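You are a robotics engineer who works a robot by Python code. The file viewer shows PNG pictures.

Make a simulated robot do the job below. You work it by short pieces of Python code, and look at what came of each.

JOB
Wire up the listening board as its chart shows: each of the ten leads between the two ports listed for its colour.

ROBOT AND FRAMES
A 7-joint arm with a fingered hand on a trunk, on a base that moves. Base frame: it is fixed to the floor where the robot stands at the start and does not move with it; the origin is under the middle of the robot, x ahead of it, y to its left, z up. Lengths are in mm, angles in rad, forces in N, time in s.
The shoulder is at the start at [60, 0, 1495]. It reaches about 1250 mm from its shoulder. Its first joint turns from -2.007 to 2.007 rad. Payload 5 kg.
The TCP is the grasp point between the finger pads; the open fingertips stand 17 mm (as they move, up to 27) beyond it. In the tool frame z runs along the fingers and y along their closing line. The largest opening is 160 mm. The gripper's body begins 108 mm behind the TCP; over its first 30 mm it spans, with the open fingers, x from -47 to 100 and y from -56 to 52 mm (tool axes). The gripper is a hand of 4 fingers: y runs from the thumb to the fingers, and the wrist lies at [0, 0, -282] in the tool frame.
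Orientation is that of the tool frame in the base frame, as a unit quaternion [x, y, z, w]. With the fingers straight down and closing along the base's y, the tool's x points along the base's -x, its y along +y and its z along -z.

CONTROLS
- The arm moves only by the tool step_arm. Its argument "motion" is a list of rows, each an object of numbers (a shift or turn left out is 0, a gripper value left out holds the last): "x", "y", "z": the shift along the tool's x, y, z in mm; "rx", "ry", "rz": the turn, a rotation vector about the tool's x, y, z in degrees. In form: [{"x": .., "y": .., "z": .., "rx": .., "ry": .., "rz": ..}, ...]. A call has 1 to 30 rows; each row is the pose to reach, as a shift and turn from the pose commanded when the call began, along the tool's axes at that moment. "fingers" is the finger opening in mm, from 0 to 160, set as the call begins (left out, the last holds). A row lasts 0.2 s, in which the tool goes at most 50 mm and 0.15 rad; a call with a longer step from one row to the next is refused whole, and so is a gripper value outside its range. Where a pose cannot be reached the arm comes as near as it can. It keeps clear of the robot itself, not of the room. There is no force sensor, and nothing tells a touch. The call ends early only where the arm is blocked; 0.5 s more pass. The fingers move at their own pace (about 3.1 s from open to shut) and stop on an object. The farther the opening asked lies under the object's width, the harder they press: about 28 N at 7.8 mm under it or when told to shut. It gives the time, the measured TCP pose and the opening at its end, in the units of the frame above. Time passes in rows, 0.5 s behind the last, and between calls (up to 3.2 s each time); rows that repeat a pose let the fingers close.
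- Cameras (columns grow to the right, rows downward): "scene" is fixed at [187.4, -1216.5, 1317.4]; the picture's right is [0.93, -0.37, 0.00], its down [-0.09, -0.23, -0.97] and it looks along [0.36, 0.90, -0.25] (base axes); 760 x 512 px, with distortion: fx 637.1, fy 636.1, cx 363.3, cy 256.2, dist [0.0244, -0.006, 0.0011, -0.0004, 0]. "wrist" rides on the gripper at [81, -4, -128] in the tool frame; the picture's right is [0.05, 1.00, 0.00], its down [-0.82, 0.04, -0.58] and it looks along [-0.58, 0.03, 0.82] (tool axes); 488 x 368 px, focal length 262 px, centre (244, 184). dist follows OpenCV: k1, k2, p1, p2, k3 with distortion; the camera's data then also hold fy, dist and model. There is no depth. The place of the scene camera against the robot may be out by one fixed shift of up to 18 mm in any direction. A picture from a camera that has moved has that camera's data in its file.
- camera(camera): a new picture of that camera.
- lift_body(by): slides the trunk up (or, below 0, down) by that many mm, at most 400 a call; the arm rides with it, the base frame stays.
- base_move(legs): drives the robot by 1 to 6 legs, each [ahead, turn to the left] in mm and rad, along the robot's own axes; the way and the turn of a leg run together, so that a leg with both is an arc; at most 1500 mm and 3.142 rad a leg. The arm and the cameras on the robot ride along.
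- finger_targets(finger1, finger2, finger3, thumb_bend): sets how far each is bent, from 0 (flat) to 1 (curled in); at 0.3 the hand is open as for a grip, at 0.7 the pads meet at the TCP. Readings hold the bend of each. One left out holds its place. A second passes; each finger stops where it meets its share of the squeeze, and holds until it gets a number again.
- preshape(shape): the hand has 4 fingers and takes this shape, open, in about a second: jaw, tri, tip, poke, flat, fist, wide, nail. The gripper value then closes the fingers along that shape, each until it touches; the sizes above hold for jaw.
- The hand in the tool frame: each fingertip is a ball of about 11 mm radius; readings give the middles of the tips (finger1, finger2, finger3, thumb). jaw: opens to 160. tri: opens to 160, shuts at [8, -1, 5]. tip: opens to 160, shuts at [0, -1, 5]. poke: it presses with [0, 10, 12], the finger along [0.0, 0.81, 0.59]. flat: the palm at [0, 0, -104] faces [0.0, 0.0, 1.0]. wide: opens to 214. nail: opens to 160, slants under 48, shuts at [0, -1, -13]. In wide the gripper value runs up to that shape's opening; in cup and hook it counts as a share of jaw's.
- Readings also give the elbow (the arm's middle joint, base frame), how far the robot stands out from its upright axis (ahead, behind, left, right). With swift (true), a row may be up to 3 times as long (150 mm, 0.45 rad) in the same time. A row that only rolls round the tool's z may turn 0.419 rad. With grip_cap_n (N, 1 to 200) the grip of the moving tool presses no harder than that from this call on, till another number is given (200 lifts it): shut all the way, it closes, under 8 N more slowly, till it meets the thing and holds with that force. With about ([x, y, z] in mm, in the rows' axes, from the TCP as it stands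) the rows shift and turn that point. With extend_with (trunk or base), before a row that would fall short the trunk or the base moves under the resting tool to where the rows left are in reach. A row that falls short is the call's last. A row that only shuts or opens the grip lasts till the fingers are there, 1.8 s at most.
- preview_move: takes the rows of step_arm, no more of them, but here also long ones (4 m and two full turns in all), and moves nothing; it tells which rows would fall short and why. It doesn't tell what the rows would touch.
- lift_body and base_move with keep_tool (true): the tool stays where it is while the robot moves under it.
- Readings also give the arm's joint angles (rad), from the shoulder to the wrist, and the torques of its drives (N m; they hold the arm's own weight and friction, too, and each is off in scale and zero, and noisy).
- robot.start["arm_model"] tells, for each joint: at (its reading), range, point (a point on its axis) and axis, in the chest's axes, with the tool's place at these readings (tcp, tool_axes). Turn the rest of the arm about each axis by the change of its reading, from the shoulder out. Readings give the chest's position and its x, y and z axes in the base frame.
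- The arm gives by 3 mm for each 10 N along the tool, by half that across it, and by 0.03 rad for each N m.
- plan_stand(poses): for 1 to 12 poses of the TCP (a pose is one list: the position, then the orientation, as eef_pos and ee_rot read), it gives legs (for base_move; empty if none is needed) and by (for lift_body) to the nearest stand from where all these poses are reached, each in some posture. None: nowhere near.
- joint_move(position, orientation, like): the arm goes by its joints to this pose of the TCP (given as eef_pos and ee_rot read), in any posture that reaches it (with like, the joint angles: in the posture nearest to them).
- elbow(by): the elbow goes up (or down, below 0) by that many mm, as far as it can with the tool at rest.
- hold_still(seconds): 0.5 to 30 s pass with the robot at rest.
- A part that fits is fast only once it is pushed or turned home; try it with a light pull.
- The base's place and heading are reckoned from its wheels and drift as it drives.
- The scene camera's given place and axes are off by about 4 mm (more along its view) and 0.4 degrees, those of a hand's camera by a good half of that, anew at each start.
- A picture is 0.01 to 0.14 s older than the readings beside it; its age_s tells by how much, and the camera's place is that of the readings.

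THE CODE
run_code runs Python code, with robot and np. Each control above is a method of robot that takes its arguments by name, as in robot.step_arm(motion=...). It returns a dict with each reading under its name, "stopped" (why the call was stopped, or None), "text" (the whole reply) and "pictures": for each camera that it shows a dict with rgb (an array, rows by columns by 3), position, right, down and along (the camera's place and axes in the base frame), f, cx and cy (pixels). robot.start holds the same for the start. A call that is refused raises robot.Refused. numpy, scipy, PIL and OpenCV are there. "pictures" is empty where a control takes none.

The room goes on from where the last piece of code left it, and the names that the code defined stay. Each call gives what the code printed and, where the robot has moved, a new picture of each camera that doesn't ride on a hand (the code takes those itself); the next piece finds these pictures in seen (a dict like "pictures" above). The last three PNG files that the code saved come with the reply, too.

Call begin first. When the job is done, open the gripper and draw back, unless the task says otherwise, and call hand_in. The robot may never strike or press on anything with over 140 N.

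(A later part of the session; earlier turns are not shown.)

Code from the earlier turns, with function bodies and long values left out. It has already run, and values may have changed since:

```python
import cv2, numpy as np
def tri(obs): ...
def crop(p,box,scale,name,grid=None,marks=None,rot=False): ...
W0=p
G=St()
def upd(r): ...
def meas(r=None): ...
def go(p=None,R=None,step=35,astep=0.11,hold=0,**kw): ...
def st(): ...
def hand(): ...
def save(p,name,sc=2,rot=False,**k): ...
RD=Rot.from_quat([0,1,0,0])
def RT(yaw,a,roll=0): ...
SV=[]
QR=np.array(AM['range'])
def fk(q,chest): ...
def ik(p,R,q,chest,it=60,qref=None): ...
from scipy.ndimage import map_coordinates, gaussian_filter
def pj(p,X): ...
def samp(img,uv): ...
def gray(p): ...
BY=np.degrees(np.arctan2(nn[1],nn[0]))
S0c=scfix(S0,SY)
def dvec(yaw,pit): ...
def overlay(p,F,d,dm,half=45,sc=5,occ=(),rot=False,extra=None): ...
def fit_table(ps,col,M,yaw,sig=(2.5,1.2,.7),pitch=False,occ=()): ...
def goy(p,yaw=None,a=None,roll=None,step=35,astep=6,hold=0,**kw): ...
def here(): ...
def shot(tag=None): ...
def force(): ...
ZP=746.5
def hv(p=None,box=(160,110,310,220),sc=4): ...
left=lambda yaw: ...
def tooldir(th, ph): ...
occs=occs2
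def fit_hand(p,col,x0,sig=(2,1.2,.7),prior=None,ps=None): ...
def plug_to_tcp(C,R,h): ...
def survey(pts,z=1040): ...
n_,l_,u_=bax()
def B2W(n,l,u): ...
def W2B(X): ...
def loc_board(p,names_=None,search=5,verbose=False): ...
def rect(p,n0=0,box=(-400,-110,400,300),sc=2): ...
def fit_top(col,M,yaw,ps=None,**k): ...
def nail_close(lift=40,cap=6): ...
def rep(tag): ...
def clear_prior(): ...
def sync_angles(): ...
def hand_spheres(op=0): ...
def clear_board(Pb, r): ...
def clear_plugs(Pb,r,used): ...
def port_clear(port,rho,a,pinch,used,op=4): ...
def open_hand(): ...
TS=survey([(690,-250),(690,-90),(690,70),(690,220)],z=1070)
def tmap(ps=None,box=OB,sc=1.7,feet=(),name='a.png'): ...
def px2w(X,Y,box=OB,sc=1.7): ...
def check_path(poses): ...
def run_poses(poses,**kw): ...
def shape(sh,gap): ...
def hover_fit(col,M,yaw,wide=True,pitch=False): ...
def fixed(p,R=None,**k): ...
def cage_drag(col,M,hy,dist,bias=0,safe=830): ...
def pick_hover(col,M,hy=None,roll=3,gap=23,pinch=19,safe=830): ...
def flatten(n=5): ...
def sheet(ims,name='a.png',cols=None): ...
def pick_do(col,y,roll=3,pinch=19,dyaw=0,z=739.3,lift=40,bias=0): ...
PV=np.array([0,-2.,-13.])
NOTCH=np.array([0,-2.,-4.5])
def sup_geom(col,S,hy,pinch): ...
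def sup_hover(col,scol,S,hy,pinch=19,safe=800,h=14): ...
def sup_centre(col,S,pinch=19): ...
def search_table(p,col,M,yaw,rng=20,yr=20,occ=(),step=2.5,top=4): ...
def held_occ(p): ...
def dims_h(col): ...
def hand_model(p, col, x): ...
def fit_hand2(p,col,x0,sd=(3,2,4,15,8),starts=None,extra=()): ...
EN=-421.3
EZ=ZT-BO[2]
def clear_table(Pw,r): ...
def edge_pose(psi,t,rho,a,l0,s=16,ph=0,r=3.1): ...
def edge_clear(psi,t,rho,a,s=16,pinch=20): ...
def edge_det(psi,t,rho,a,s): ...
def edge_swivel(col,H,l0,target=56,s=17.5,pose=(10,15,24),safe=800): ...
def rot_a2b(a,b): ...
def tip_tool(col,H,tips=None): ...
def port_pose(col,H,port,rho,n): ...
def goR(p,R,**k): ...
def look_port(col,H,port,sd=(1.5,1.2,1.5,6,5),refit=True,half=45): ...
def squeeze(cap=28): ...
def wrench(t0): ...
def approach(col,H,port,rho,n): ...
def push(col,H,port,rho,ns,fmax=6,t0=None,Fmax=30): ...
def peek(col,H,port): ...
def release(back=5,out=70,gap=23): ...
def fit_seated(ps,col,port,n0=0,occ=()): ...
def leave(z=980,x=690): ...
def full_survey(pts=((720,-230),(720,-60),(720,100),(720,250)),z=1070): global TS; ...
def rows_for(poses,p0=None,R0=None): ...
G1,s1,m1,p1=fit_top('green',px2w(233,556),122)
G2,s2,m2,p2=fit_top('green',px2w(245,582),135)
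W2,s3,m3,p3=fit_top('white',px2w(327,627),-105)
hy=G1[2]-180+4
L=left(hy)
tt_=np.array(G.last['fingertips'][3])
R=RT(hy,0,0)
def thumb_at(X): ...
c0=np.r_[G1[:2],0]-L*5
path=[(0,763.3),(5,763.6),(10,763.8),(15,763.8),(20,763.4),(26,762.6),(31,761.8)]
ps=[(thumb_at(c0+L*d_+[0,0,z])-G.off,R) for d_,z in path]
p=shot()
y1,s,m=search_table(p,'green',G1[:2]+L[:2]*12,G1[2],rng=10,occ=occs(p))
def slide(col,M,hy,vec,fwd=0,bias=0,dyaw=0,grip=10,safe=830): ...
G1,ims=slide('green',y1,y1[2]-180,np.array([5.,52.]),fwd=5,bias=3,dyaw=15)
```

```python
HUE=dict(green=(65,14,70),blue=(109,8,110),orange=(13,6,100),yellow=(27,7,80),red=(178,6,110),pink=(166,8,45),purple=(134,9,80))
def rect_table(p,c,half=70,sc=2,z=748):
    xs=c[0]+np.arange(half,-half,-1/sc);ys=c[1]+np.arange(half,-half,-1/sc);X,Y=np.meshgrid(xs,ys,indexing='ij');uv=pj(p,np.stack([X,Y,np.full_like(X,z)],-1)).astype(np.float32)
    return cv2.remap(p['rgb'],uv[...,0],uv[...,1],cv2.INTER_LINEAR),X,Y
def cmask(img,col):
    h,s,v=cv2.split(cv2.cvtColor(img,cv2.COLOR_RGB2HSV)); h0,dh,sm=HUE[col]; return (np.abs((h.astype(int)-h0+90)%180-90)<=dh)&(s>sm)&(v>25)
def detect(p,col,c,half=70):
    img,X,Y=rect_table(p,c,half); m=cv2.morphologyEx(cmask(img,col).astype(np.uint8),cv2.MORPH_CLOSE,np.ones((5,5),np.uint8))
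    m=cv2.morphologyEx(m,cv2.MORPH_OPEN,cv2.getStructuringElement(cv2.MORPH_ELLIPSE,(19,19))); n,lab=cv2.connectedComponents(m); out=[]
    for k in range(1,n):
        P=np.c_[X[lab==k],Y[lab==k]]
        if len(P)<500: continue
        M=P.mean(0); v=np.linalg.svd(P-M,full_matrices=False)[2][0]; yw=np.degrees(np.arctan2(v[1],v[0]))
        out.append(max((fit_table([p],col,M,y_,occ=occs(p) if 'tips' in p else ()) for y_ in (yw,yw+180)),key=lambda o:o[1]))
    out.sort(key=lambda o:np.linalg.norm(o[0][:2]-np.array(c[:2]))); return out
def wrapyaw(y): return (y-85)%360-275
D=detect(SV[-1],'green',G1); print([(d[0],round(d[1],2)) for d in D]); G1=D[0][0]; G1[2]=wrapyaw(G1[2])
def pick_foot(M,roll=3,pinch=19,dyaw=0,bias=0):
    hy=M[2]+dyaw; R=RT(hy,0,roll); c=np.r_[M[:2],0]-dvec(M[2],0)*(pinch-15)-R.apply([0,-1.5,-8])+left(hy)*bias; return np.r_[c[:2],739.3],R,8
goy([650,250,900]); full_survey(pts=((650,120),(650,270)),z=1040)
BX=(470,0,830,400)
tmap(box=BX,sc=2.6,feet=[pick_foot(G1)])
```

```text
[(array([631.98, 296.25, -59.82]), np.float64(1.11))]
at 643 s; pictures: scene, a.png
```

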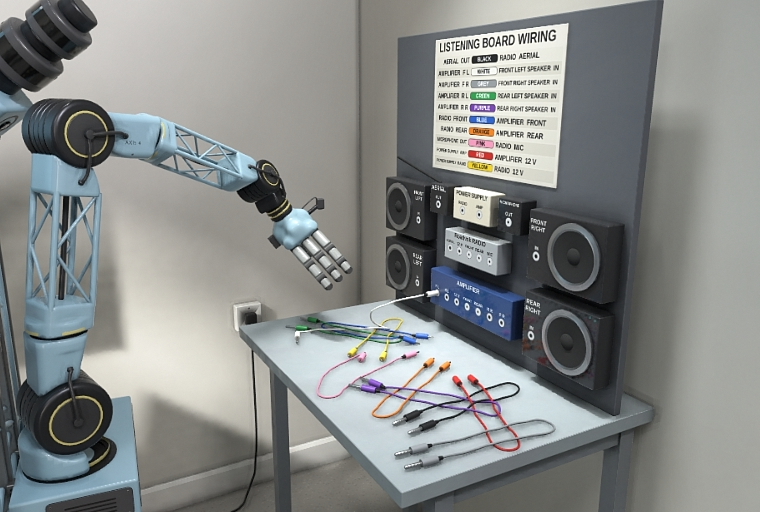

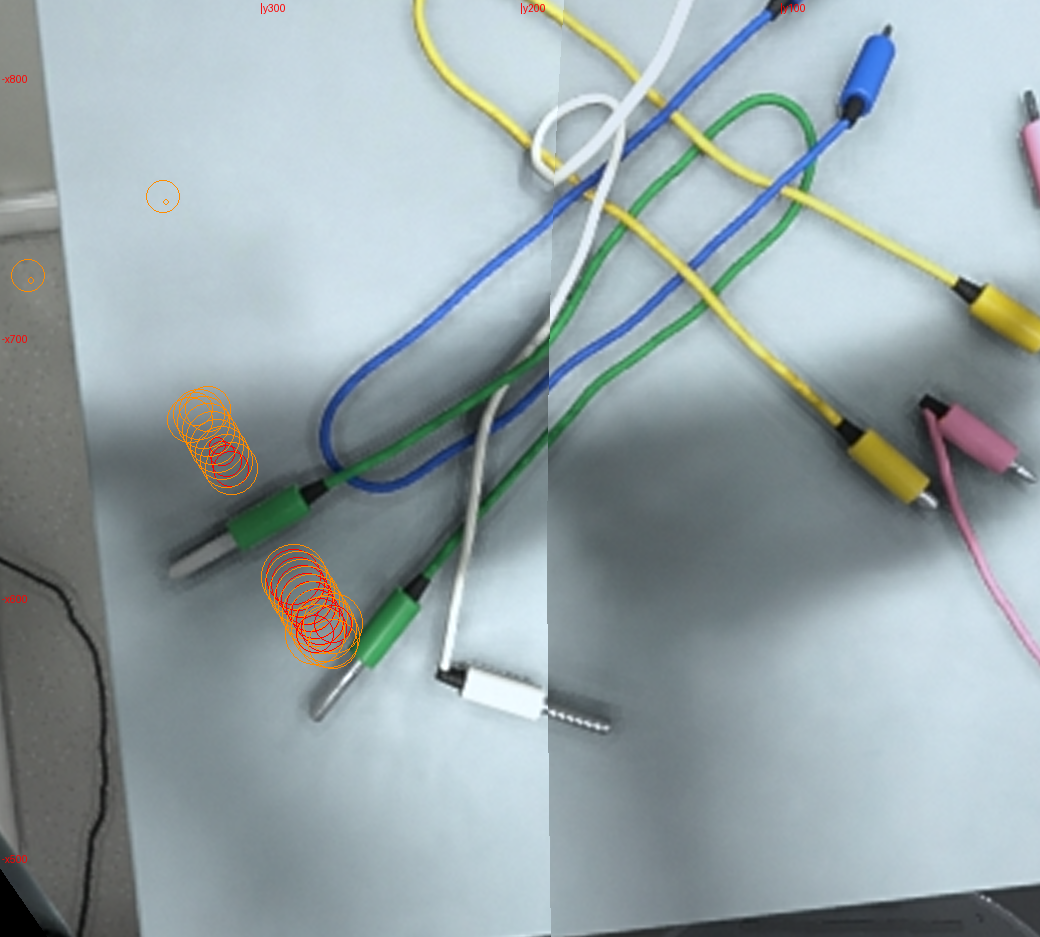

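```python
def detect(p,col,c,yaw=None,half=70):
    img,X,Y=rect_table(p,c,half); m=cv2.morphologyEx(cmask(img,col).astype(np.uint8),cv2.MORPH_CLOSE,np.ones((5,5),np.uint8))
    m=cv2.morphologyEx(m,cv2.MORPH_OPEN,cv2.getStructuringElement(cv2.MORPH_ELLIPSE,(19,19))); n,lab=cv2.connectedComponents(m); out=[]
    for k in range(1,n):
        P=np.c_[X[lab==k],Y[lab==k]]
        if len(P)<500: continue
        M=P.mean(0); v=np.linalg.svd(P-M,full_matrices=False)[2][0]; yw=np.degrees(np.arctan2(v[1],v[0]))
        if yaw is None:
            br=[np.min([samp(gray(p),pj(p,np.r_[M,ZP+2]+dvec(y_,0)*s_)[None])[0] for s_ in (-19,-21,-23)]) for y_ in (yw,yw+180)]; yw+=180*(br[1]<br[0])
        else: yw+=180*round((yaw-yw)/180)
        y,s,m_=fit_table([p],col,M,yw,occ=occs(p) if 'tips' in p else ()); y[2]=wrapyaw(y[2]); out.append((y,s,m_))
    out.sort(key=lambda o:np.linalg.norm(o[0][:2]-np.array(c[:2]))); return out
def top(col,c,yaw=None,ps=None):
    p=min(ps or TS,key=lambda q:np.linalg.norm(pj(q,[c[0],c[1],ZP])-[244,150]))
    if col in HUE: y,s,m=detect(p,col,c,yaw,half=45)[0]
    else: y,s,m=search_table(p,col,c,yaw,rng=5,yr=10); y[2]=wrapyaw(y[2])
    print(col,y,round(s,2)); return y
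G1=top('green',(632,296),120)
print('outlet',tri([(S0c,(247,315)),(W0,(386,47))]))
def edge_scan(p,A,B_,nrm,rng=8):
    out=[]
    for t in np.linspace(0,1,9):
        X=A+(B_-A)*t; s=np.arange(-rng,rng,.2); uv=pj(p,X+s[:,None]*nrm)
        if uv.min()<3 or uv[:,0].max()>485 or uv[:,1].max()>365: continue
        g=np.gradient(gaussian_filter(samp(gray(p),uv),3)); out.append(s[np.argmin(g)])
    return np.array(out)
print(edge_scan(TS[1],B2W(-250,395,EZ),B2W(-130,395,EZ),l_), edge_scan(SV[[i for i,q in enumerate(SV) if q['tag']=='tab'][4]],B2W(-150,395,EZ),B2W(-30,395,EZ),l_))
goy([640,280,880],-200,0,0)
y,s,im,p=pick_hover('green',G1); st(); sheet([im,save(p,None,1.35,rot=True)])
```

```text
green [ 631.45  296.29 -239.63] 0.91
outlet (array([558.57, 773.45, 611.85]), [5.5, 5.5])
[2.8 2.8 1.8 2.2 2.8 3.2 3.2 3.  3.2] [2.4 2.6 2.6 2.4 2.8 3.2 3.2 3.2 3.2]
Traceback (most recent call last):
  File "code48", line 37, in pick_hover
    goy([*c[:2],safe],hy,0,roll); goy([*c[:2],766],step=15,hold=2)
    ~~~^^^^^^^^^^^^^^^^^^^^^^^^^
  File "code20", line 11, in goy
    r=run_poses(ps+[ps[-1]]*hold,**kw); G.yaw,G.a,G.roll=yaw,a,roll
  File "code48", line 11, in run_poses
    if (G.R.inv()*poses[-1][1]).magnitude()>.15 or np.linalg.norm(poses[-1][0]-G.p)>80: check_path(poses)
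                                                                                        ~~~~~~~~~~^^^^^^^
  File "code48", line 8, in check_path
    if not t.startswith('every row'): raise RuntimeError('preview: '+t[:400])
                                      ^^^^^^^^^^^^^^^^^^^^^^^^^^^^^^^^^^^^^^^
RuntimeError: preview: would fall short: row 7 (row 7: the arm would meet the robot's body; short by 6.0 mm and 0.07 rad; another posture of the arm reaches the last pose; with extend_with the robot looks for a place from which the rows are in reach)
fingertips at the last pose, as now bent (base frame): [[543.0, 204.0, 848.0], [614.0, 281.0, 843.0], [512.0, 256.0, 849.0], [654.0, 304.0, 843.0]]
at 650 s; pictures: scene
```

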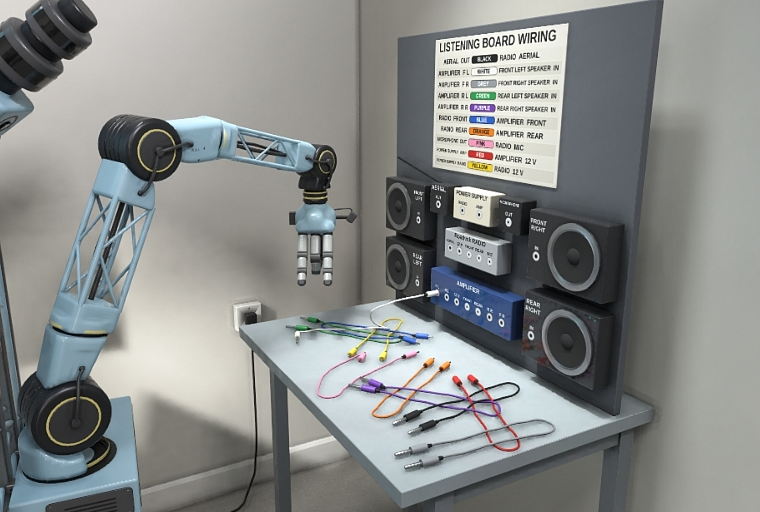

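```python
def postures(p,R,q=None):
    c=np.array(G.last['chest position']); out=[]
    for sg in (1,-1):
        qq=np.array(q or G.last['joint angles'],float); qq,e,el=ik(np.array(p,float),R,qq,c)
        for k in range(40):
            out.append((qq.copy(),el.copy()))
            pc,Rc,ps,ax=fk(qq,c); J=np.vstack([np.cross(ax,pc-ps).T/500,ax.T]); nv=np.linalg.svd(J)[2][-1]
            de=(fk(qq+nv*1e-3,c)[2][3]-ps[3]); side=np.cross([0,0,1],ps[5]-ps[1]); nv*=np.sign(de@side)*sg
            qq,e,el=ik(np.array(p,float),R,qq+nv*.08,c)
    return out
def margin(q): return np.minimum(q-QR[:,0],QR[:,1]-q)
def repose(p,yaw,a,roll,want=.25):
    R=RT(yaw,a,roll); P_=postures(p,R); ok=[(q,el) for q,el in P_ if margin(q).min()>want and abs(q[5])>.3]
    q,el=max(ok,key=lambda o:o[1][2]); print('posture',q,el)
    r=upd(robot.joint_move(position=[float(v) for v in p],orientation=[float(v) for v in R.as_quat()],like=[float(v) for v in q]))
    G.p=np.array(p,float);G.R=R;G.yaw,G.a,G.roll=yaw,a,roll; G.off=meas()[0]-G.p; st(); print(r['elbow'])
repose([630,290,880],G1[2],0,3)
y,s,im,p=pick_hover('green',G1); st(); sheet([im,save(p,None,1.35,rot=True)])
```

```text
posture [-1.21  0.5  -1.08  1.48  0.42  1.48  2.73] [ 186.24  225.87 1186.54]
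Traceback (most recent call last):
  File "code69", line 18, in <module>
    repose([630,290,880],G1[2],0,3)
    ~~~~~~^^^^^^^^^^^^^^^^^^^^^^^^^
  File "code69", line 16, in repose
    r=upd(robot.joint_move(position=[float(v) for v in p],orientation=[float(v) for v in R.as_quat()],like=[float(v) for v in q]))
          ~~~~~~~~~~~~~~~~^^^^^^^^^^^^^^^^^^^^^^^^^^^^^^^^^^^^^^^^^^^^^^^^^^^^^^^^^^^^^^^^^^^^^^^^^^^^^^^^^^^^^^^^^^^^^^^^^^^^^^^
Refused: it found no way there; nothing moved
at 650 s; pictures: scene
```

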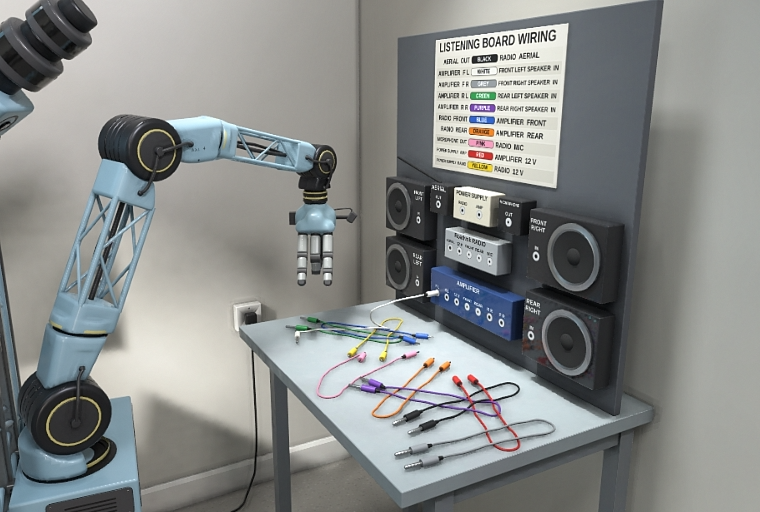

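```python
y,s,im,p=pick_hover('green',G1,hy=G1[2]+11,gap=24); st(); ims=[im]
assert s>.7
h_,s,im=pick_do('green',y,dyaw=11,pinch=21,bias=-1); ims+=[im,save(SV[-1],None,1.35,rot=True)]; sheet(ims)
```

```text
hover green [ 630.13  296.91 -240.57] 0.96 moved [-1.32  0.61]
t 654.0 pos [631.6 291.6 767.2] err [-0.09 -0.99  2.18] rerr(deg) [ 0.11 -0.27  0.22] gap 23.6 q [-0.387, 0.372, 0.117, 1.646, -0.059, 1.175, 2.937]
down [ 0.12  0.31 -0.2 ] [ -0.83 -31.71   1.62 -19.04  -0.22   0.22   0.18]
nail gap 5.7 bend [0.26, 0.74, 0.27, 0.59] tips [[29.9, 95.6, 3.5], [0.2, 11.7, -11.8], [-29.3, 94.8, 5.1], [-0.5, -17.7, -14.2]]
inhand [-7.23 -2.19 -3.45  1.27 -5.2 ] 1.34
at 664 s; pictures: scene, a.png
```

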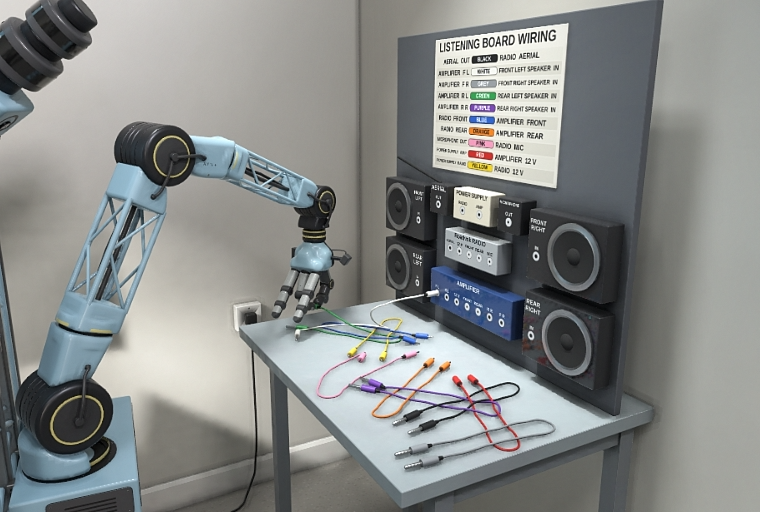

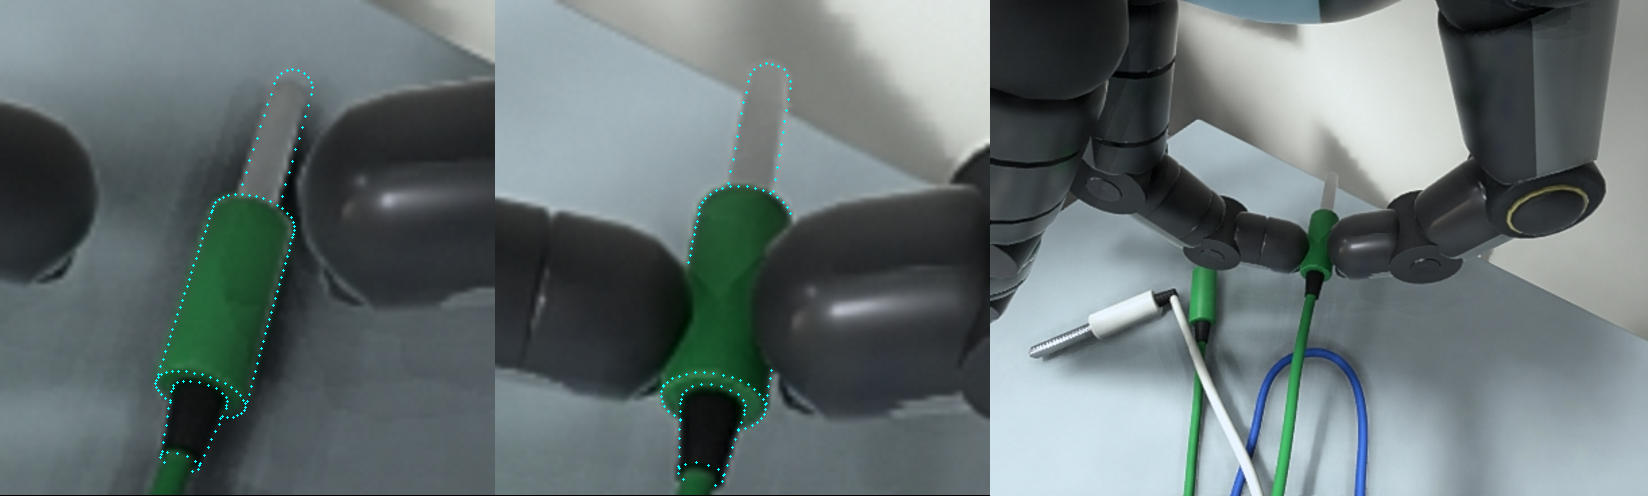

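```python
EL={'L':398.5,'R':-401.5}
def edge_pt(which,s):
    if which=='F': return B2W(EN,s,EZ),BY-90
    if which=='L': return B2W(s,EL['L'],EZ),BY-180
    return B2W(s,EL['R'],EZ),BY
def edge_centre(col,which,s,pinch,tilt=34,safe=810,deep=6.0):
    E,hy=edge_pt(which,s); R=RT(hy,0,40); zt=R.apply([0,0,1]); yt=R.apply([0,1,0]); d=dvec(hy,0); ims=[]
    goy([*here()[:2],max(safe,here()[2])],step=15)
    T0=E-zt*20-R.apply(NOTCH)
    goy([*T0[:2],safe],hy,0,20,step=20,astep=5); goy(T0,hy,0,40,step=12,astep=5,hold=2); st()
    p=shot(); G.tips=p['tips']; sc_=edge_scan(p,E+d*55,E+d*100,-yt,rng=6); off=np.median(sc_); print('edge scan',sc_)
    ims.append(crop(p,(140,100,340,300),2.2,None,rot=True,marks=pj(p,E+np.linspace(-80,100,10)[:,None]*d)))
    if abs(off)<3.5 and sc_.std()<1: E=E-yt*off
    G.off=p['meas'][0]-G.p
    fixed(E-zt*8-R.apply(NOTCH),step=5,hold=1); fixed(E-zt*3.5-R.apply(NOTCH),step=4,hold=1); print('press',(meas()[0]-G.p-G.off)@zt)
    Cw=E-zt*deep
    fixed(Cw-R.apply(PV),step=4,hold=3,fingers=11.5,grip_cap_n=200); print('eased',(meas()[0]-G.p-G.off)@zt,G.last['finger_gap']); ims.append(hv(box=(170,110,310,240),sc=3.4))
    if tilt:
        ps=[(Cw-RT(hy,a,40).apply(PV)-G.off,RT(hy,a,40)) for a in np.linspace(0,tilt,12)[1:]]
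        run_poses(ps+[ps[-1]]); G.a=tilt; ims.append(hv(box=(170,110,310,240),sc=3.4))
    go(fingers=0,grip_cap_n=8,hold=4); print('gap',G.last['finger_gap'])
    go(G.p-zt*14,step=5); go(G.p+[0,0,35],step=10); flatten()
    p=shot(); G.tips=p['tips']; H,s_,m=fit_hand2(p,col,[pinch,-1.5,0,max(tilt-5,0),0],sd=(3,2,3,12,8))
    return H,ims+[overlay(p,*m,half=50,sc=4.4,occ=occs(p),rot=True)]
H,ims=edge_centre('green','L',-250,21); sheet(ims)
```

```text
t 670.7 pos [616.2 373.6 753.3] err [0.4  0.17 2.12] rerr(deg) [ 0.3  -0.09  0.29] gap 127.4 q [-0.456, 0.71, 0.565, 1.372, -0.78, 1.749, 2.564]
edge scan [-0.4  0.   0.2  0.4  0.6 -0.4 -0.4  0.6 -0.4]
press -0.552333688968349
eased 1.0947473918621067 11.5
Traceback (most recent call last):
  File "code71", line 26, in <module>
    H,ims=edge_centre('green','L',-250,21); sheet(ims)
          ~~~~~~~~~~~^^^^^^^^^^^^^^^^^^^^^
  File "code71", line 21, in edge_centre
    run_poses(ps+[ps[-1]]); G.a=tilt; ims.append(hv(box=(170,110,310,240),sc=3.4))
    ~~~~~~~~~^^^^^^^^^^^^^
  File "code48", line 11, in run_poses
    if (G.R.inv()*poses[-1][1]).magnitude()>.15 or np.linalg.norm(poses[-1][0]-G.p)>80: check_path(poses)
                                                                                        ~~~~~~~~~~^^^^^^^
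  File "code48", line 8, in check_path
    if not t.startswith('every row'): raise RuntimeError('preview: '+t[:400])
                                      ^^^^^^^^^^^^^^^^^^^^^^^^^^^^^^^^^^^^^^^
RuntimeError: preview: would fall short: row 9, 10, 11, 12 (row 9: the arm would meet the robot's body; short by 1.0 mm and 0.052 rad; the last pose is in reach with the trunk moved by 100.0 mm; with extend_with the robot looks for a place from which the rows are in reach)
fingertips at the last pose, as now bent (base frame): [[652.0, 265.0, 806.0], [618.0, 355.0, 754.0], [602.0, 281.0, 836.0], [616.0, 383.0, 733.0]]
at 674 s; pictures: scene
```

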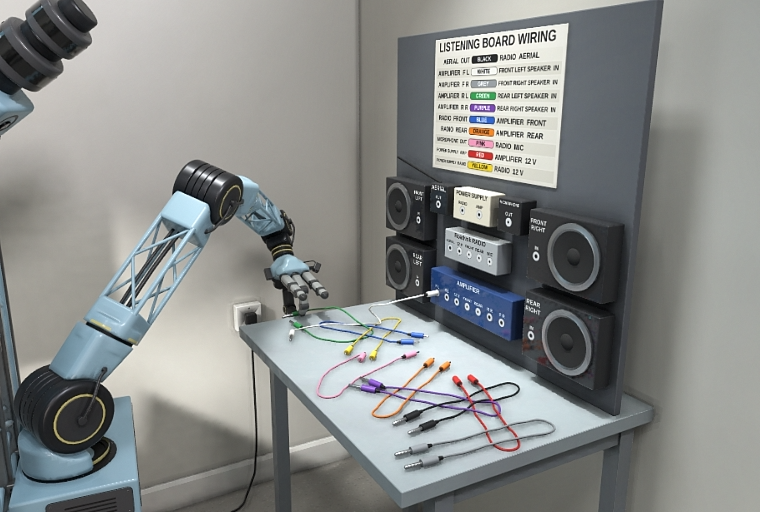

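```python
def edge_finish(col,hy,pinch,tilt):
    ims=[hv(box=(170,110,310,240),sc=3.4)]; zt=RT(hy,0,40).apply([0,0,1]); Cw=G.p+G.R.apply(PV)
    ps=[(Cw-RT(hy,a,40).apply(PV),RT(hy,a,40)) for a in np.linspace(G.a,tilt,9)[1:]]
    run_poses(ps+[ps[-1]]); G.a=tilt; ims.append(hv(box=(170,110,310,240),sc=3.4))
    go(fingers=0,grip_cap_n=8,hold=4); print('gap',G.last['finger_gap'])
    R=RT(hy,tilt-6,40); go(G.p-zt*14,R,step=5); G.a=tilt-6; goy(here()+[0,0,35],a=5,roll=25,step=10); flatten()
    p=shot(); G.tips=p['tips']; H,s_,m=fit_hand2(p,col,[pinch,-1.5,0,max(tilt-4,0),0],sd=(3,2,3,12,8))
    return H,ims+[overlay(p,*m,half=50,sc=4.4,occ=occs(p),rot=True)]
H,ims=edge_finish('green',BY-180,21,21); sheet(ims)
```

```text
gap 9.2
inhand [ 22.46   0.09  -1.65  19.36 -10.64] 1.16 | alt []
at 681 s; pictures: scene, a.png
```

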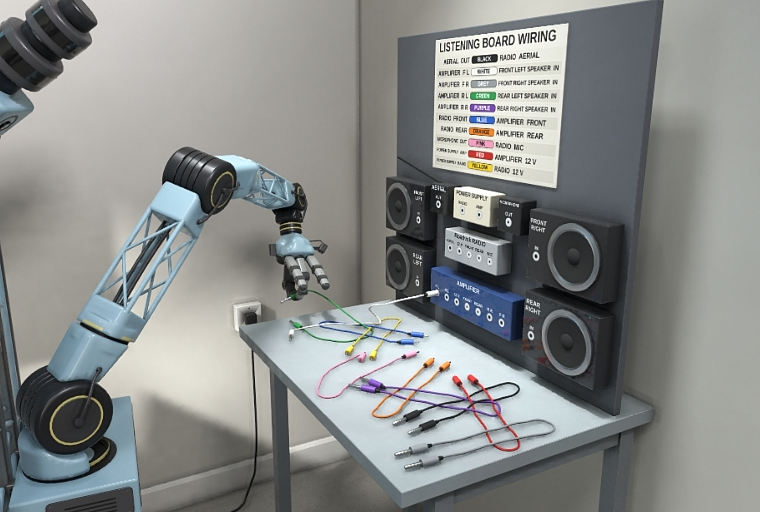

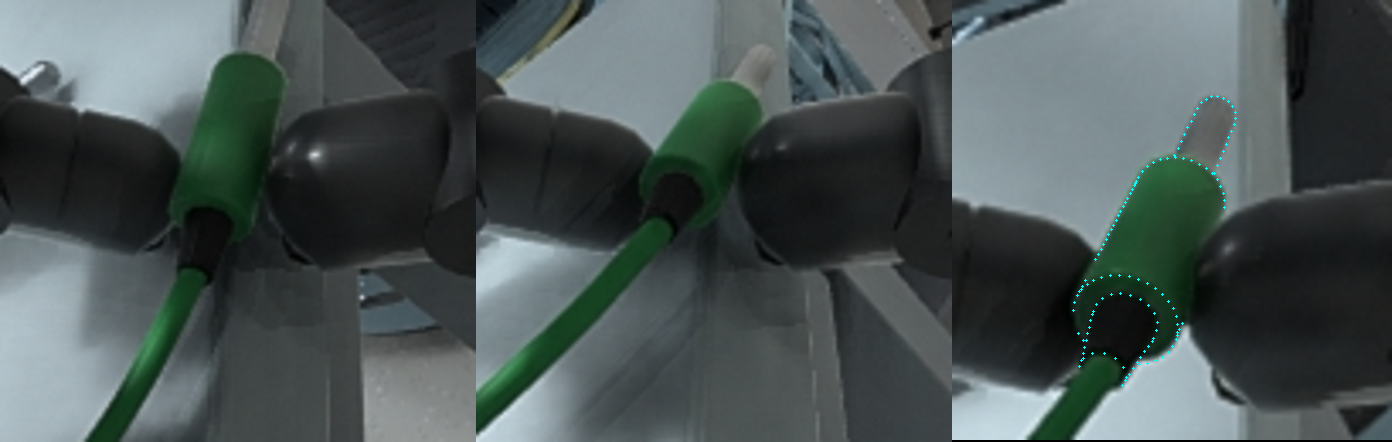

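```python
EXTRA=np.array([[-52,0,z_,11,4] for z_ in (-120,-135,-150)])
USED=['aFL']
def port_clear2(col,H,port,rho,used=None,op=4,n=None):
    used=USED if used is None else used
    T_,R=port_pose(col,H,port,rho,dims_h(col)['Lp'] if n is None else n); S=np.vstack([hand_spheres(0),hand_spheres(op),EXTRA]); Pb=W2B(T_+R.apply(S[:,:3]))
    cb=clear_board(Pb,S[:,3]); cp=clear_plugs(Pb,S[:,3],used) if used else np.array([99.])
    return round(float(cb.min()),1),int(S[cb.argmin(),4]),round(float(cp.min()),1),int(S[cp.argmin(),4])
def rho_scan(col,H,port,rng=range(-60,91,10)): print([(r,port_clear2(col,H,port,r)) for r in rng])
rho_scan('green',H,'sRL',range(-40,41,10))
def to_port(col,H,port,rho,via=None,cap=20,n=-25):
    if via is not None:
        for v in via: goy(*v,step=20,astep=5)
    squeeze(cap); G.tips=G.last['fingertips']
    T_,R=port_pose(col,H,port,rho,n); e=(R*RD.inv()).as_euler('ZXY',degrees=True)
    goy(T_-n_*60+[0,0,15],e[0],-e[2],e[1],step=20,astep=5); goR(T_,R,step=15,hold=2); st()
    H,tb,im,p=look_port(col,H,port,sd=(2,2,3,8,8)); return H,[im,save(p,None,1.3,rot=True)]
H,ims=to_port('green',H,'sRL',-10,via=[([660,300,860],-150,10,10),([700,230,870],-40,15,0)]); rho_scan('green',H,'sRL',range(-40,41,10)); sheet(ims)
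```

```text
[(-40, (-1.9, 4, 46.3, 0)), (-30, (2.3, 4, 39.0, 0)), (-20, (0.2, 4, 32.9, 0)), (-10, (-1.8, 4, 26.5, 0)), (0, (-1.9, 4, 17.2, 0)), (10, (-1.9, 4, 5.6, 0)), (20, (4.3, 0, -5.8, 0)), (30, (4.3, 3, -8.7, 0)), (40, (4.2, 0, -9.5, 0))]
gap 6.6
fingers gap 130.8 bend [0.01, 0.73, 0.0, 0.59] tips [[30.0, 124.7, -16.1], [0.2, 13.1, -12.0], [-30.2, 126.0, -17.2], [-0.3, -16.8, -14.3]]
t 697.0 pos [815.1 193.6 828.9] err [ 1.45 -1.36 -0.49] rerr(deg) [ 0.15 -0.04 -0.16] gap 130.8 q [0.351, 0.607, 1.028, 1.471, -0.822, 1.154, -1.093]
loc 1 [0.13 0.02 0.35] [ 0.   -0.01 -0.  ] rms 0.001
inhand [20.83 -0.43 -3.33 21.44 -6.85] 0.84 | alt [(np.float64(0.68), [22.5, -0.5, -4.1, 13.8, -9.1])]
tip n,l,u [-26.35   1.25  -2.32] dir deg [ 3.2  -2.62] hand off [ 1.59 -1.34 -0.14]
[(-40, (0.5, 3, 44.5, 0)), (-30, (-3.8, 3, 37.5, 0)), (-20, (-4.3, 3, 31.8, 0)), (-10, (-0.8, 3, 25.2, 0)), (0, (-0.8, 3, 16.0, 0)), (10, (-0.8, 3, 4.4, 0)), (20, (-0.8, 3, -5.8, 0)), (30, (-4.0, 3, -7.1, 0)), (40, (-0.8, 3, -6.5, 0))]
at 697 s; pictures: scene, a.png
```

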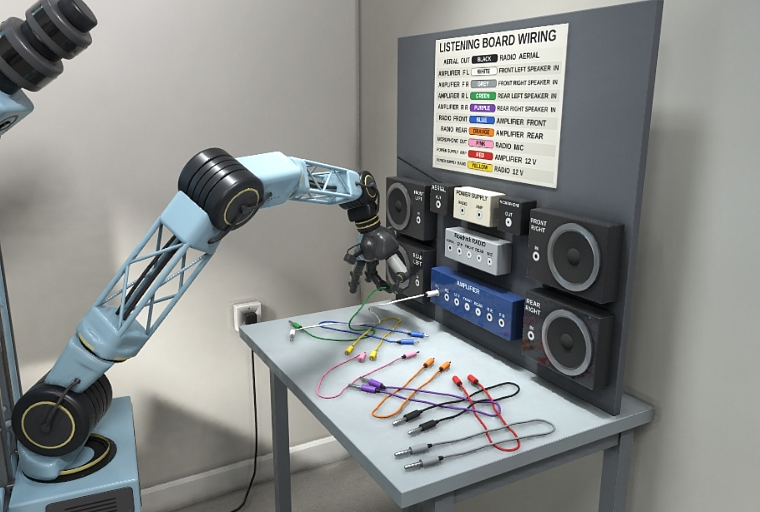

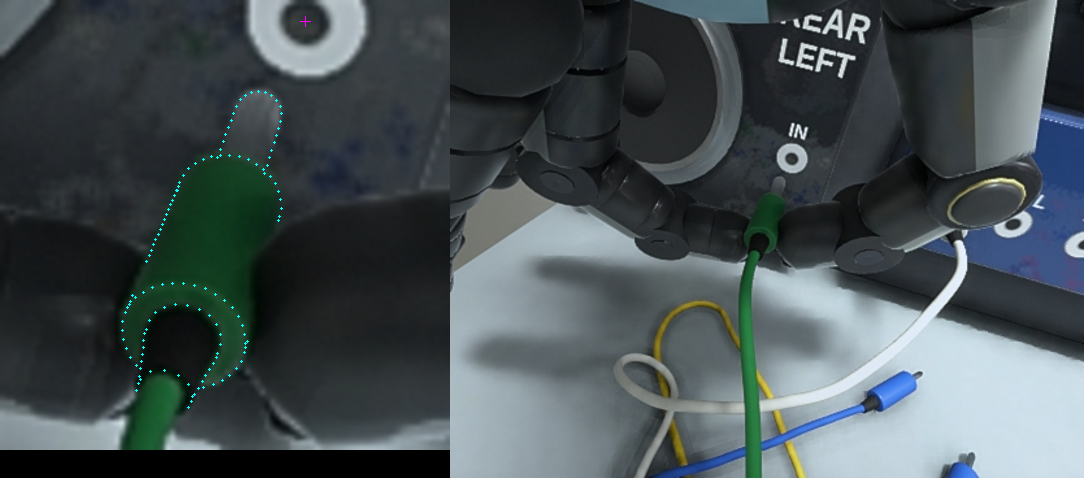

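```python
import inspect
H,tb,im,p=approach('green',H,'sRL',-10,-8)
sheet([im,save(p,None,1.5,rot=True)],'a.png',2)
```

```text
loc 1 [0.46 0.24 1.52] [-0.04 -0.02  0.03] rms 0.002
inhand [20.12 -0.55 -3.76 21.59 -6.69] 0.9 | alt [(np.float64(0.85), [20.2, -0.8, -4.5, 18.2, -8.1])]
tip n,l,u [-9.87  1.71  1.69] dir deg [ 0.26 -0.14] hand off [0.25 0.11 1.22]
at 698 s; pictures: scene, a.png
```

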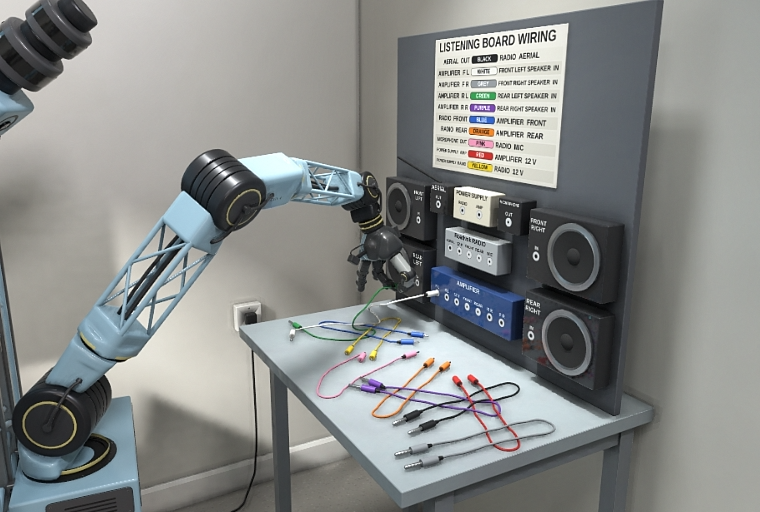

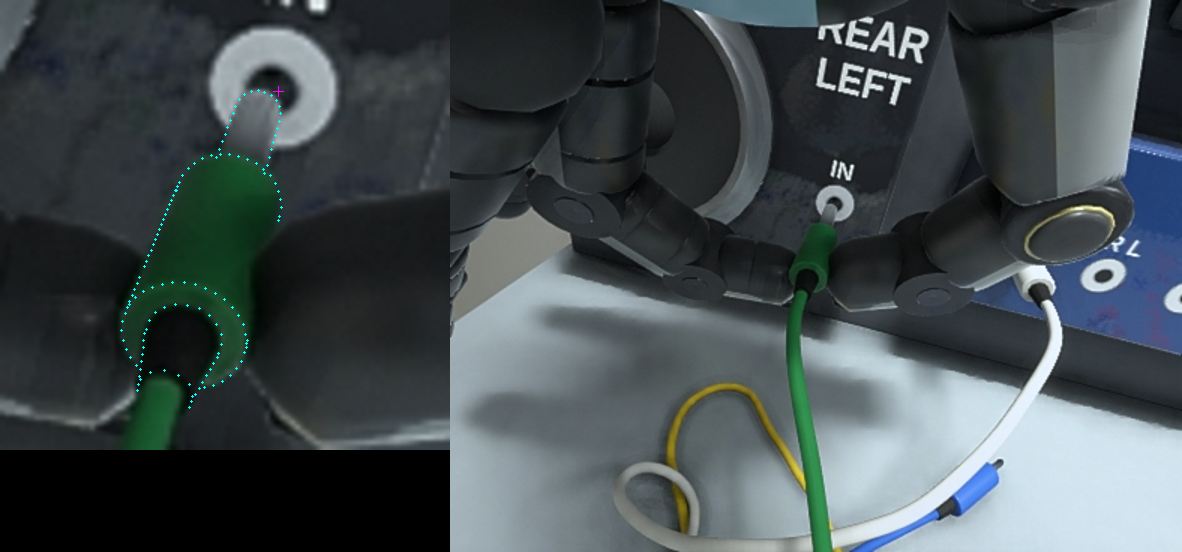

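```python
H,tb,im,p=approach('green',H,'sRL',-10,-3)
rho_scan('green',H,'sRL',range(-20,31,5))
sheet([im,save(p,None,1.5,rot=True)],'a.png',2)
```

```text
loc 1 [-0.08  0.2  -0.6 ] [0.03 0.01 0.  ] rms 0.002
inhand [19.68 -0.62 -4.02 21.53 -6.67] 0.91 | alt [(np.float64(0.87), [19.5, -0.7, -4.8, 19.2, -7.0])]
tip n,l,u [-3.01 -0.21  0.27] dir deg [ 0.26 -0.1 ] hand off [ 0.67 -0.16  1.29]
[(-20, (-5.7, 3, 31.5, 0)), (-15, (-5.5, 3, 28.7, 0)), (-10, (-2.3, 3, 24.9, 0)), (-5, (-2.3, 3, 20.5, 0)), (0, (-2.3, 3, 15.7, 0)), (5, (-2.3, 3, 10.2, 0)), (10, (-2.3, 3, 4.1, 0)), (15, (-2.3, 3, -1.3, 0)), (20, (-2.3, 3, -5.7, 0)), (25, (-3.2, 3, -7.6, 0)), (30, (-5.3, 3, -6.6, 0))]
at 699 s; pictures: scene, a.png
```

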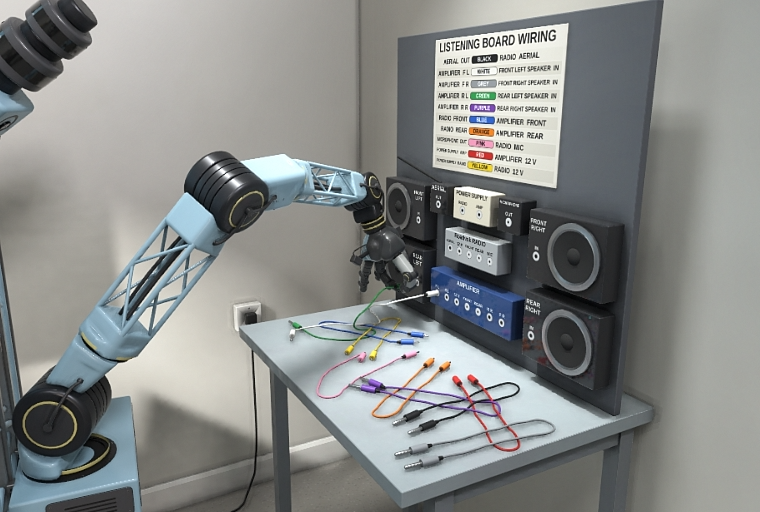

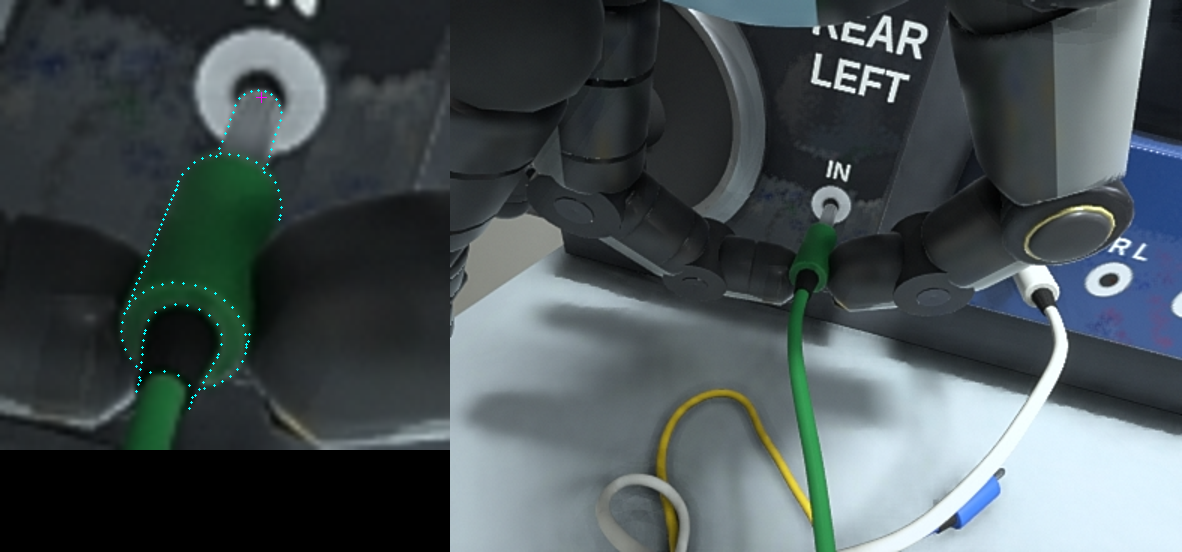

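```python
t0=force()
push('green',H,'sRL',-10,[1,4,8,12,16],t0=t0)
H2,tb,im,p=peek('green',H,'sRL')
sheet([im,save(p,None,1.5,rot=True)],'a.png',2)
```

```text
1 lag [ 0.5  0.5 -0.8] F [-0.  0.  1.] rot [0.2 0.1 0.3]
4 lag [ 0.7 -0.5 -1.6] F [-0.  0.  1.] rot [0.2 0.1 0.3]
8 lag [-0.6  1.  -1. ] F [1. 0. 1.] rot [0.2 0.1 0.3]
12 lag [-1.4  0.   1.3] F [3. 0. 2.] rot [0.1 0.  0.5]
16 lag [ 0.5  0.7 -0.1] F [3. 0. 1.] rot [ 0.1 -0.1 -0.2]
loc 1 [-0.43 -0.51 -0.22] [ 0.02  0.   -0.03] rms 0.001
inhand [18.83 -0.59 -4.55 20.79 -6.87] 0.89 | alt [(np.float64(0.79), [20.8, -0.3, -5.3, 13.3, -6.9])]
tip n,l,u [15.07  0.05  0.93] dir deg [-0.33  0.82] hand off [0.65 0.06 1.01]
at 703 s; pictures: scene, a.png
```

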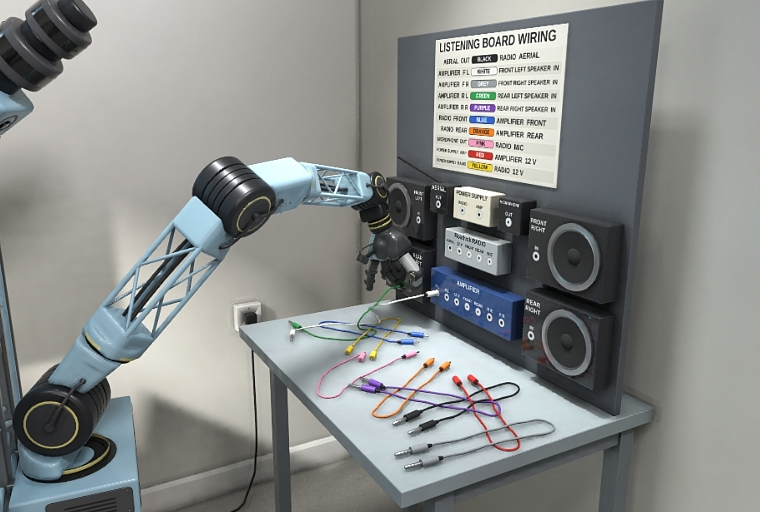

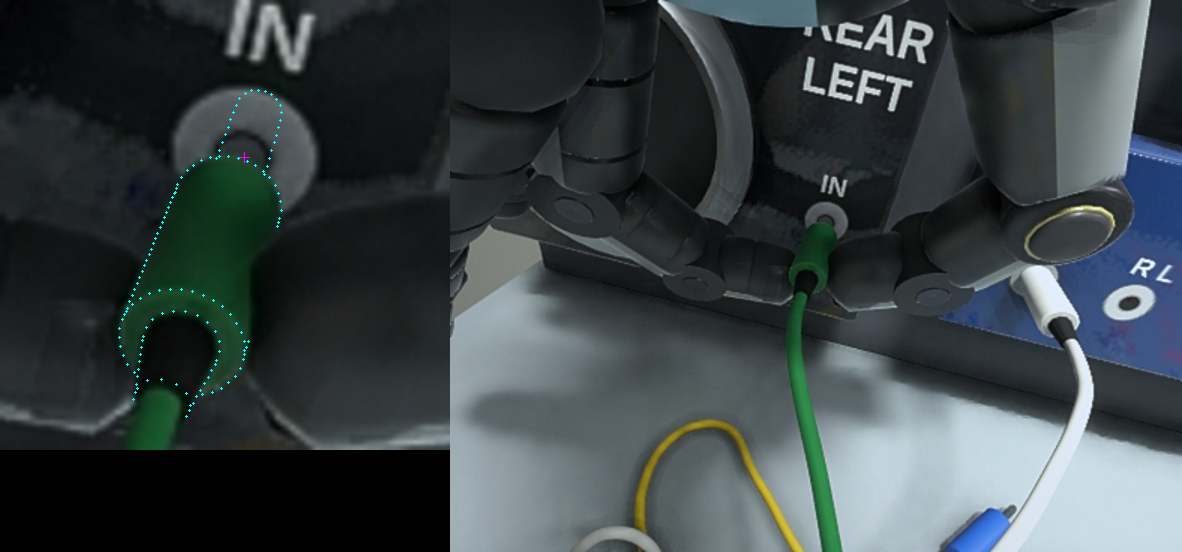

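```python
def pivot(col,H,port,rho,n,a2,yaw2=None,rho2=None,steps=6):
    yaw2=H[4] if yaw2 is None else yaw2; rho2=rho if rho2 is None else rho2
    H=np.array(H,float); ps=[]
    for t in np.linspace(0,1,steps+1)[1:]:
        h=H.copy(); h[3]+=t*(a2-H[3]); h[4]+=t*(yaw2-H[4]); T_,R=port_pose(col,h,port,rho+t*(rho2-rho),n); ps.append((T_-G.off,R))
    run_poses(ps+[ps[-1]]*2); sync_angles(); return h
H=H2
for a in (21,28,35,42):
    h=H.copy();h[3]=a; print(a,[port_clear2('green',h,'sRL',r) for r in (-10,0)])
h=pivot('green',H,'sRL',-10,15.5,34)
print(wrench(t0))
H2,tb,im,p=peek('green',h,'sRL')
sheet([im,save(p,None,1.5,rot=True)],'a.png',2)
```

```text
21 [(-2.8, 3, 24.6, 0), (-2.8, 3, 15.4, 0)]
28 [(-1.0, 3, 23.7, 0), (-1.0, 3, 14.1, 0)]
35 [(1.2, 3, 22.6, 0), (1.2, 3, 12.1, 0)]
42 [(3.7, 3, 21.1, 0), (3.7, 3, 10.3, 0)]
[ 4.85 -0.23 -1.79]
loc 1 [ 0.27  1.19 -0.35] [0.01 0.01 0.03] rms 0.001
inhand [18.3  -0.84 -5.59 31.23 -7.86] 0.95 | alt [(np.float64(0.92), [17.9, -0.6, -5.2, 33.4, -6.6])]
tip n,l,u [15.2  -0.61  3.2 ] dir deg [-0.58  2.53] hand off [ 1.15 -0.09  1.15]
at 705 s; pictures: scene, a.png
```

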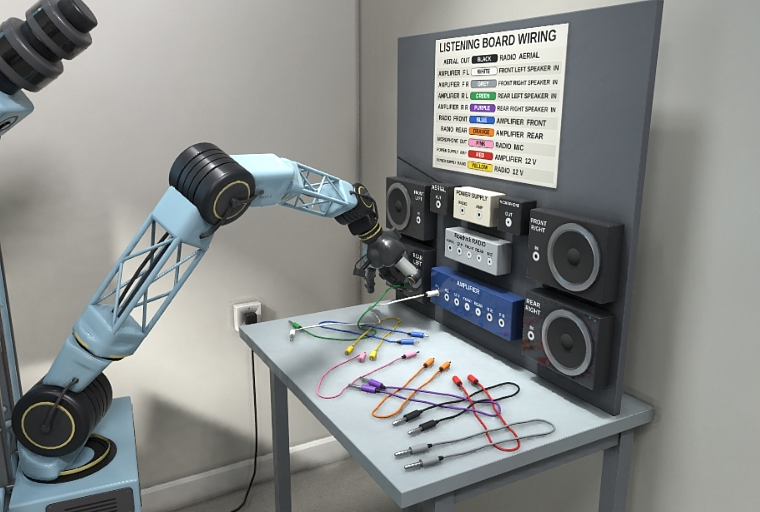

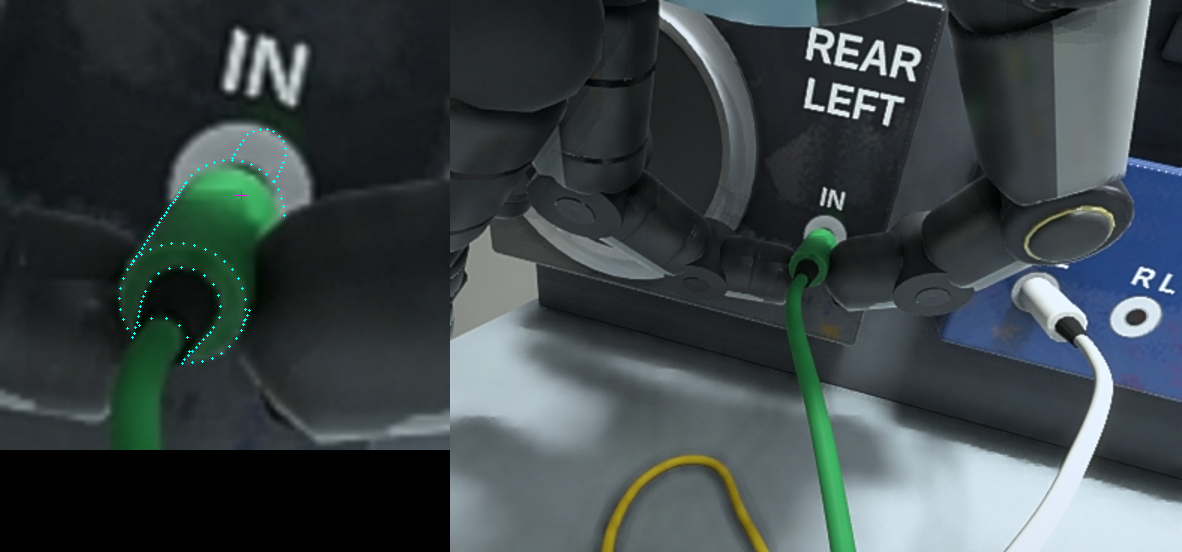

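```python
push('green',h,'sRL',-10,[19,23,27,30,32,34],t0=t0,Fmax=24)
H2,tb,im,p=peek('green',H2,'sRL')
sheet([im,save(p,None,1.5,rot=True)],'a.png',2)
```

```text
19 lag [-1.1  0.1 -1.3] F [ 8.  0. -1.] rot [0.2 0.  0. ]
23 lag [-0.4 -0.2 -1.8] F [9. 0. 4.] rot [0.2 0.  0. ]
27 lag [-1.3 -0.2 -3.2] F [9. 0. 4.] rot [0.2 0.  0. ]
30 lag [-1.8 -1.1 -3. ] F [8. 1. 5.] rot [0.2 0.  0. ]
32 lag [-0.7 -0.8 -3.6] F [9. 1. 6.] rot [0.2 0.2 0.3]
34 lag [-3.2 -0.7 -3.4] F [11.  2.  7.] rot [0.4 0.1 0.5]
inhand [14.72  1.47 -5.3  31.52 -9.42] 0.85 | alt [(np.float64(0.77), [16.4, 1.2, -7.9, 21.7, -11.3])]
tip n,l,u [26.11 -0.05 -0.72] dir deg [-1.63  2.81] hand off [-2.39 -1.25 -2.08]
at 710 s; pictures: scene, a.png
```

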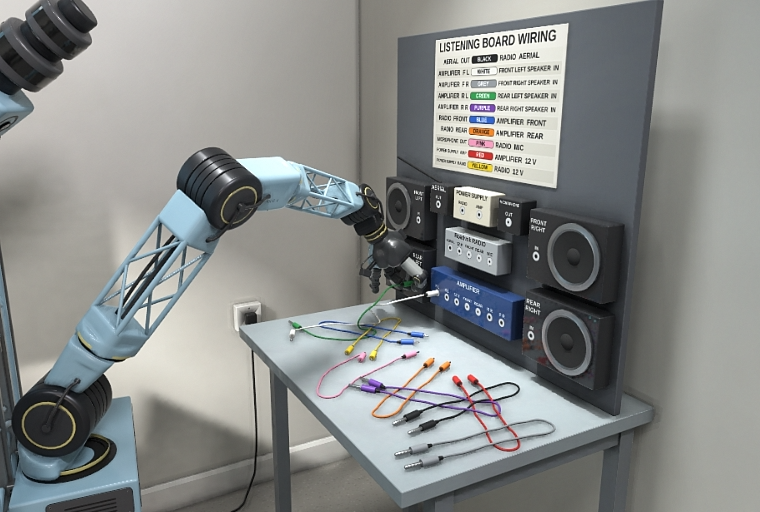

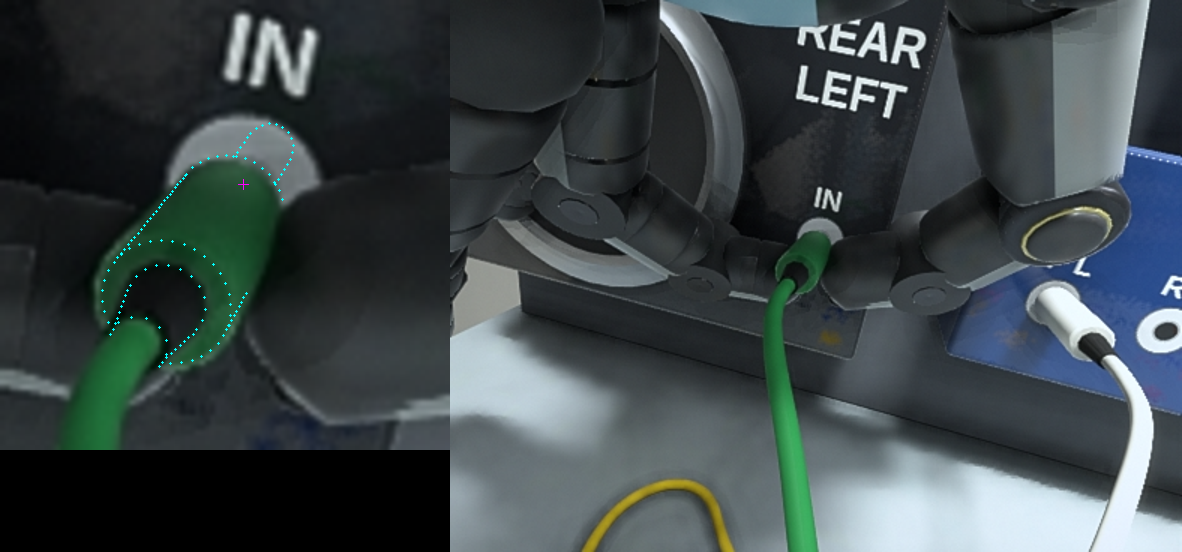

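```python
go(G.p-n_*4-u_*2.5,step=4,hold=1); go(fingers=23,grip_cap_n=200,hold=3); hand()
go(G.p-n_*10,step=5,hold=2); p1=shot(); loc_board(p1,verbose=True)
x,s,m=fit_seated([p1],'green','sRL',occ=occs(p1)); print(x,s)
sheet([overlay(p1,*m,half=40,sc=6,rot=True),save(p1,None,1.5,rot=True)],'a.png',2)
```

```text
nail gap 23.0 bend [0.01, 0.7, 0.01, 0.55] tips [[29.7, 125.4, -15.8], [0.5, 21.3, -12.1], [-29.6, 124.8, -15.1], [0.3, -23.8, -14.0]]
loc 1 [ 0.3   0.77 -0.1 ] [0.   0.   0.02] rms 0.001
[-11.27   0.33   0.11  -0.92  -0.36] 0.9275530266945345
at 714 s; pictures: scene, a.png
```

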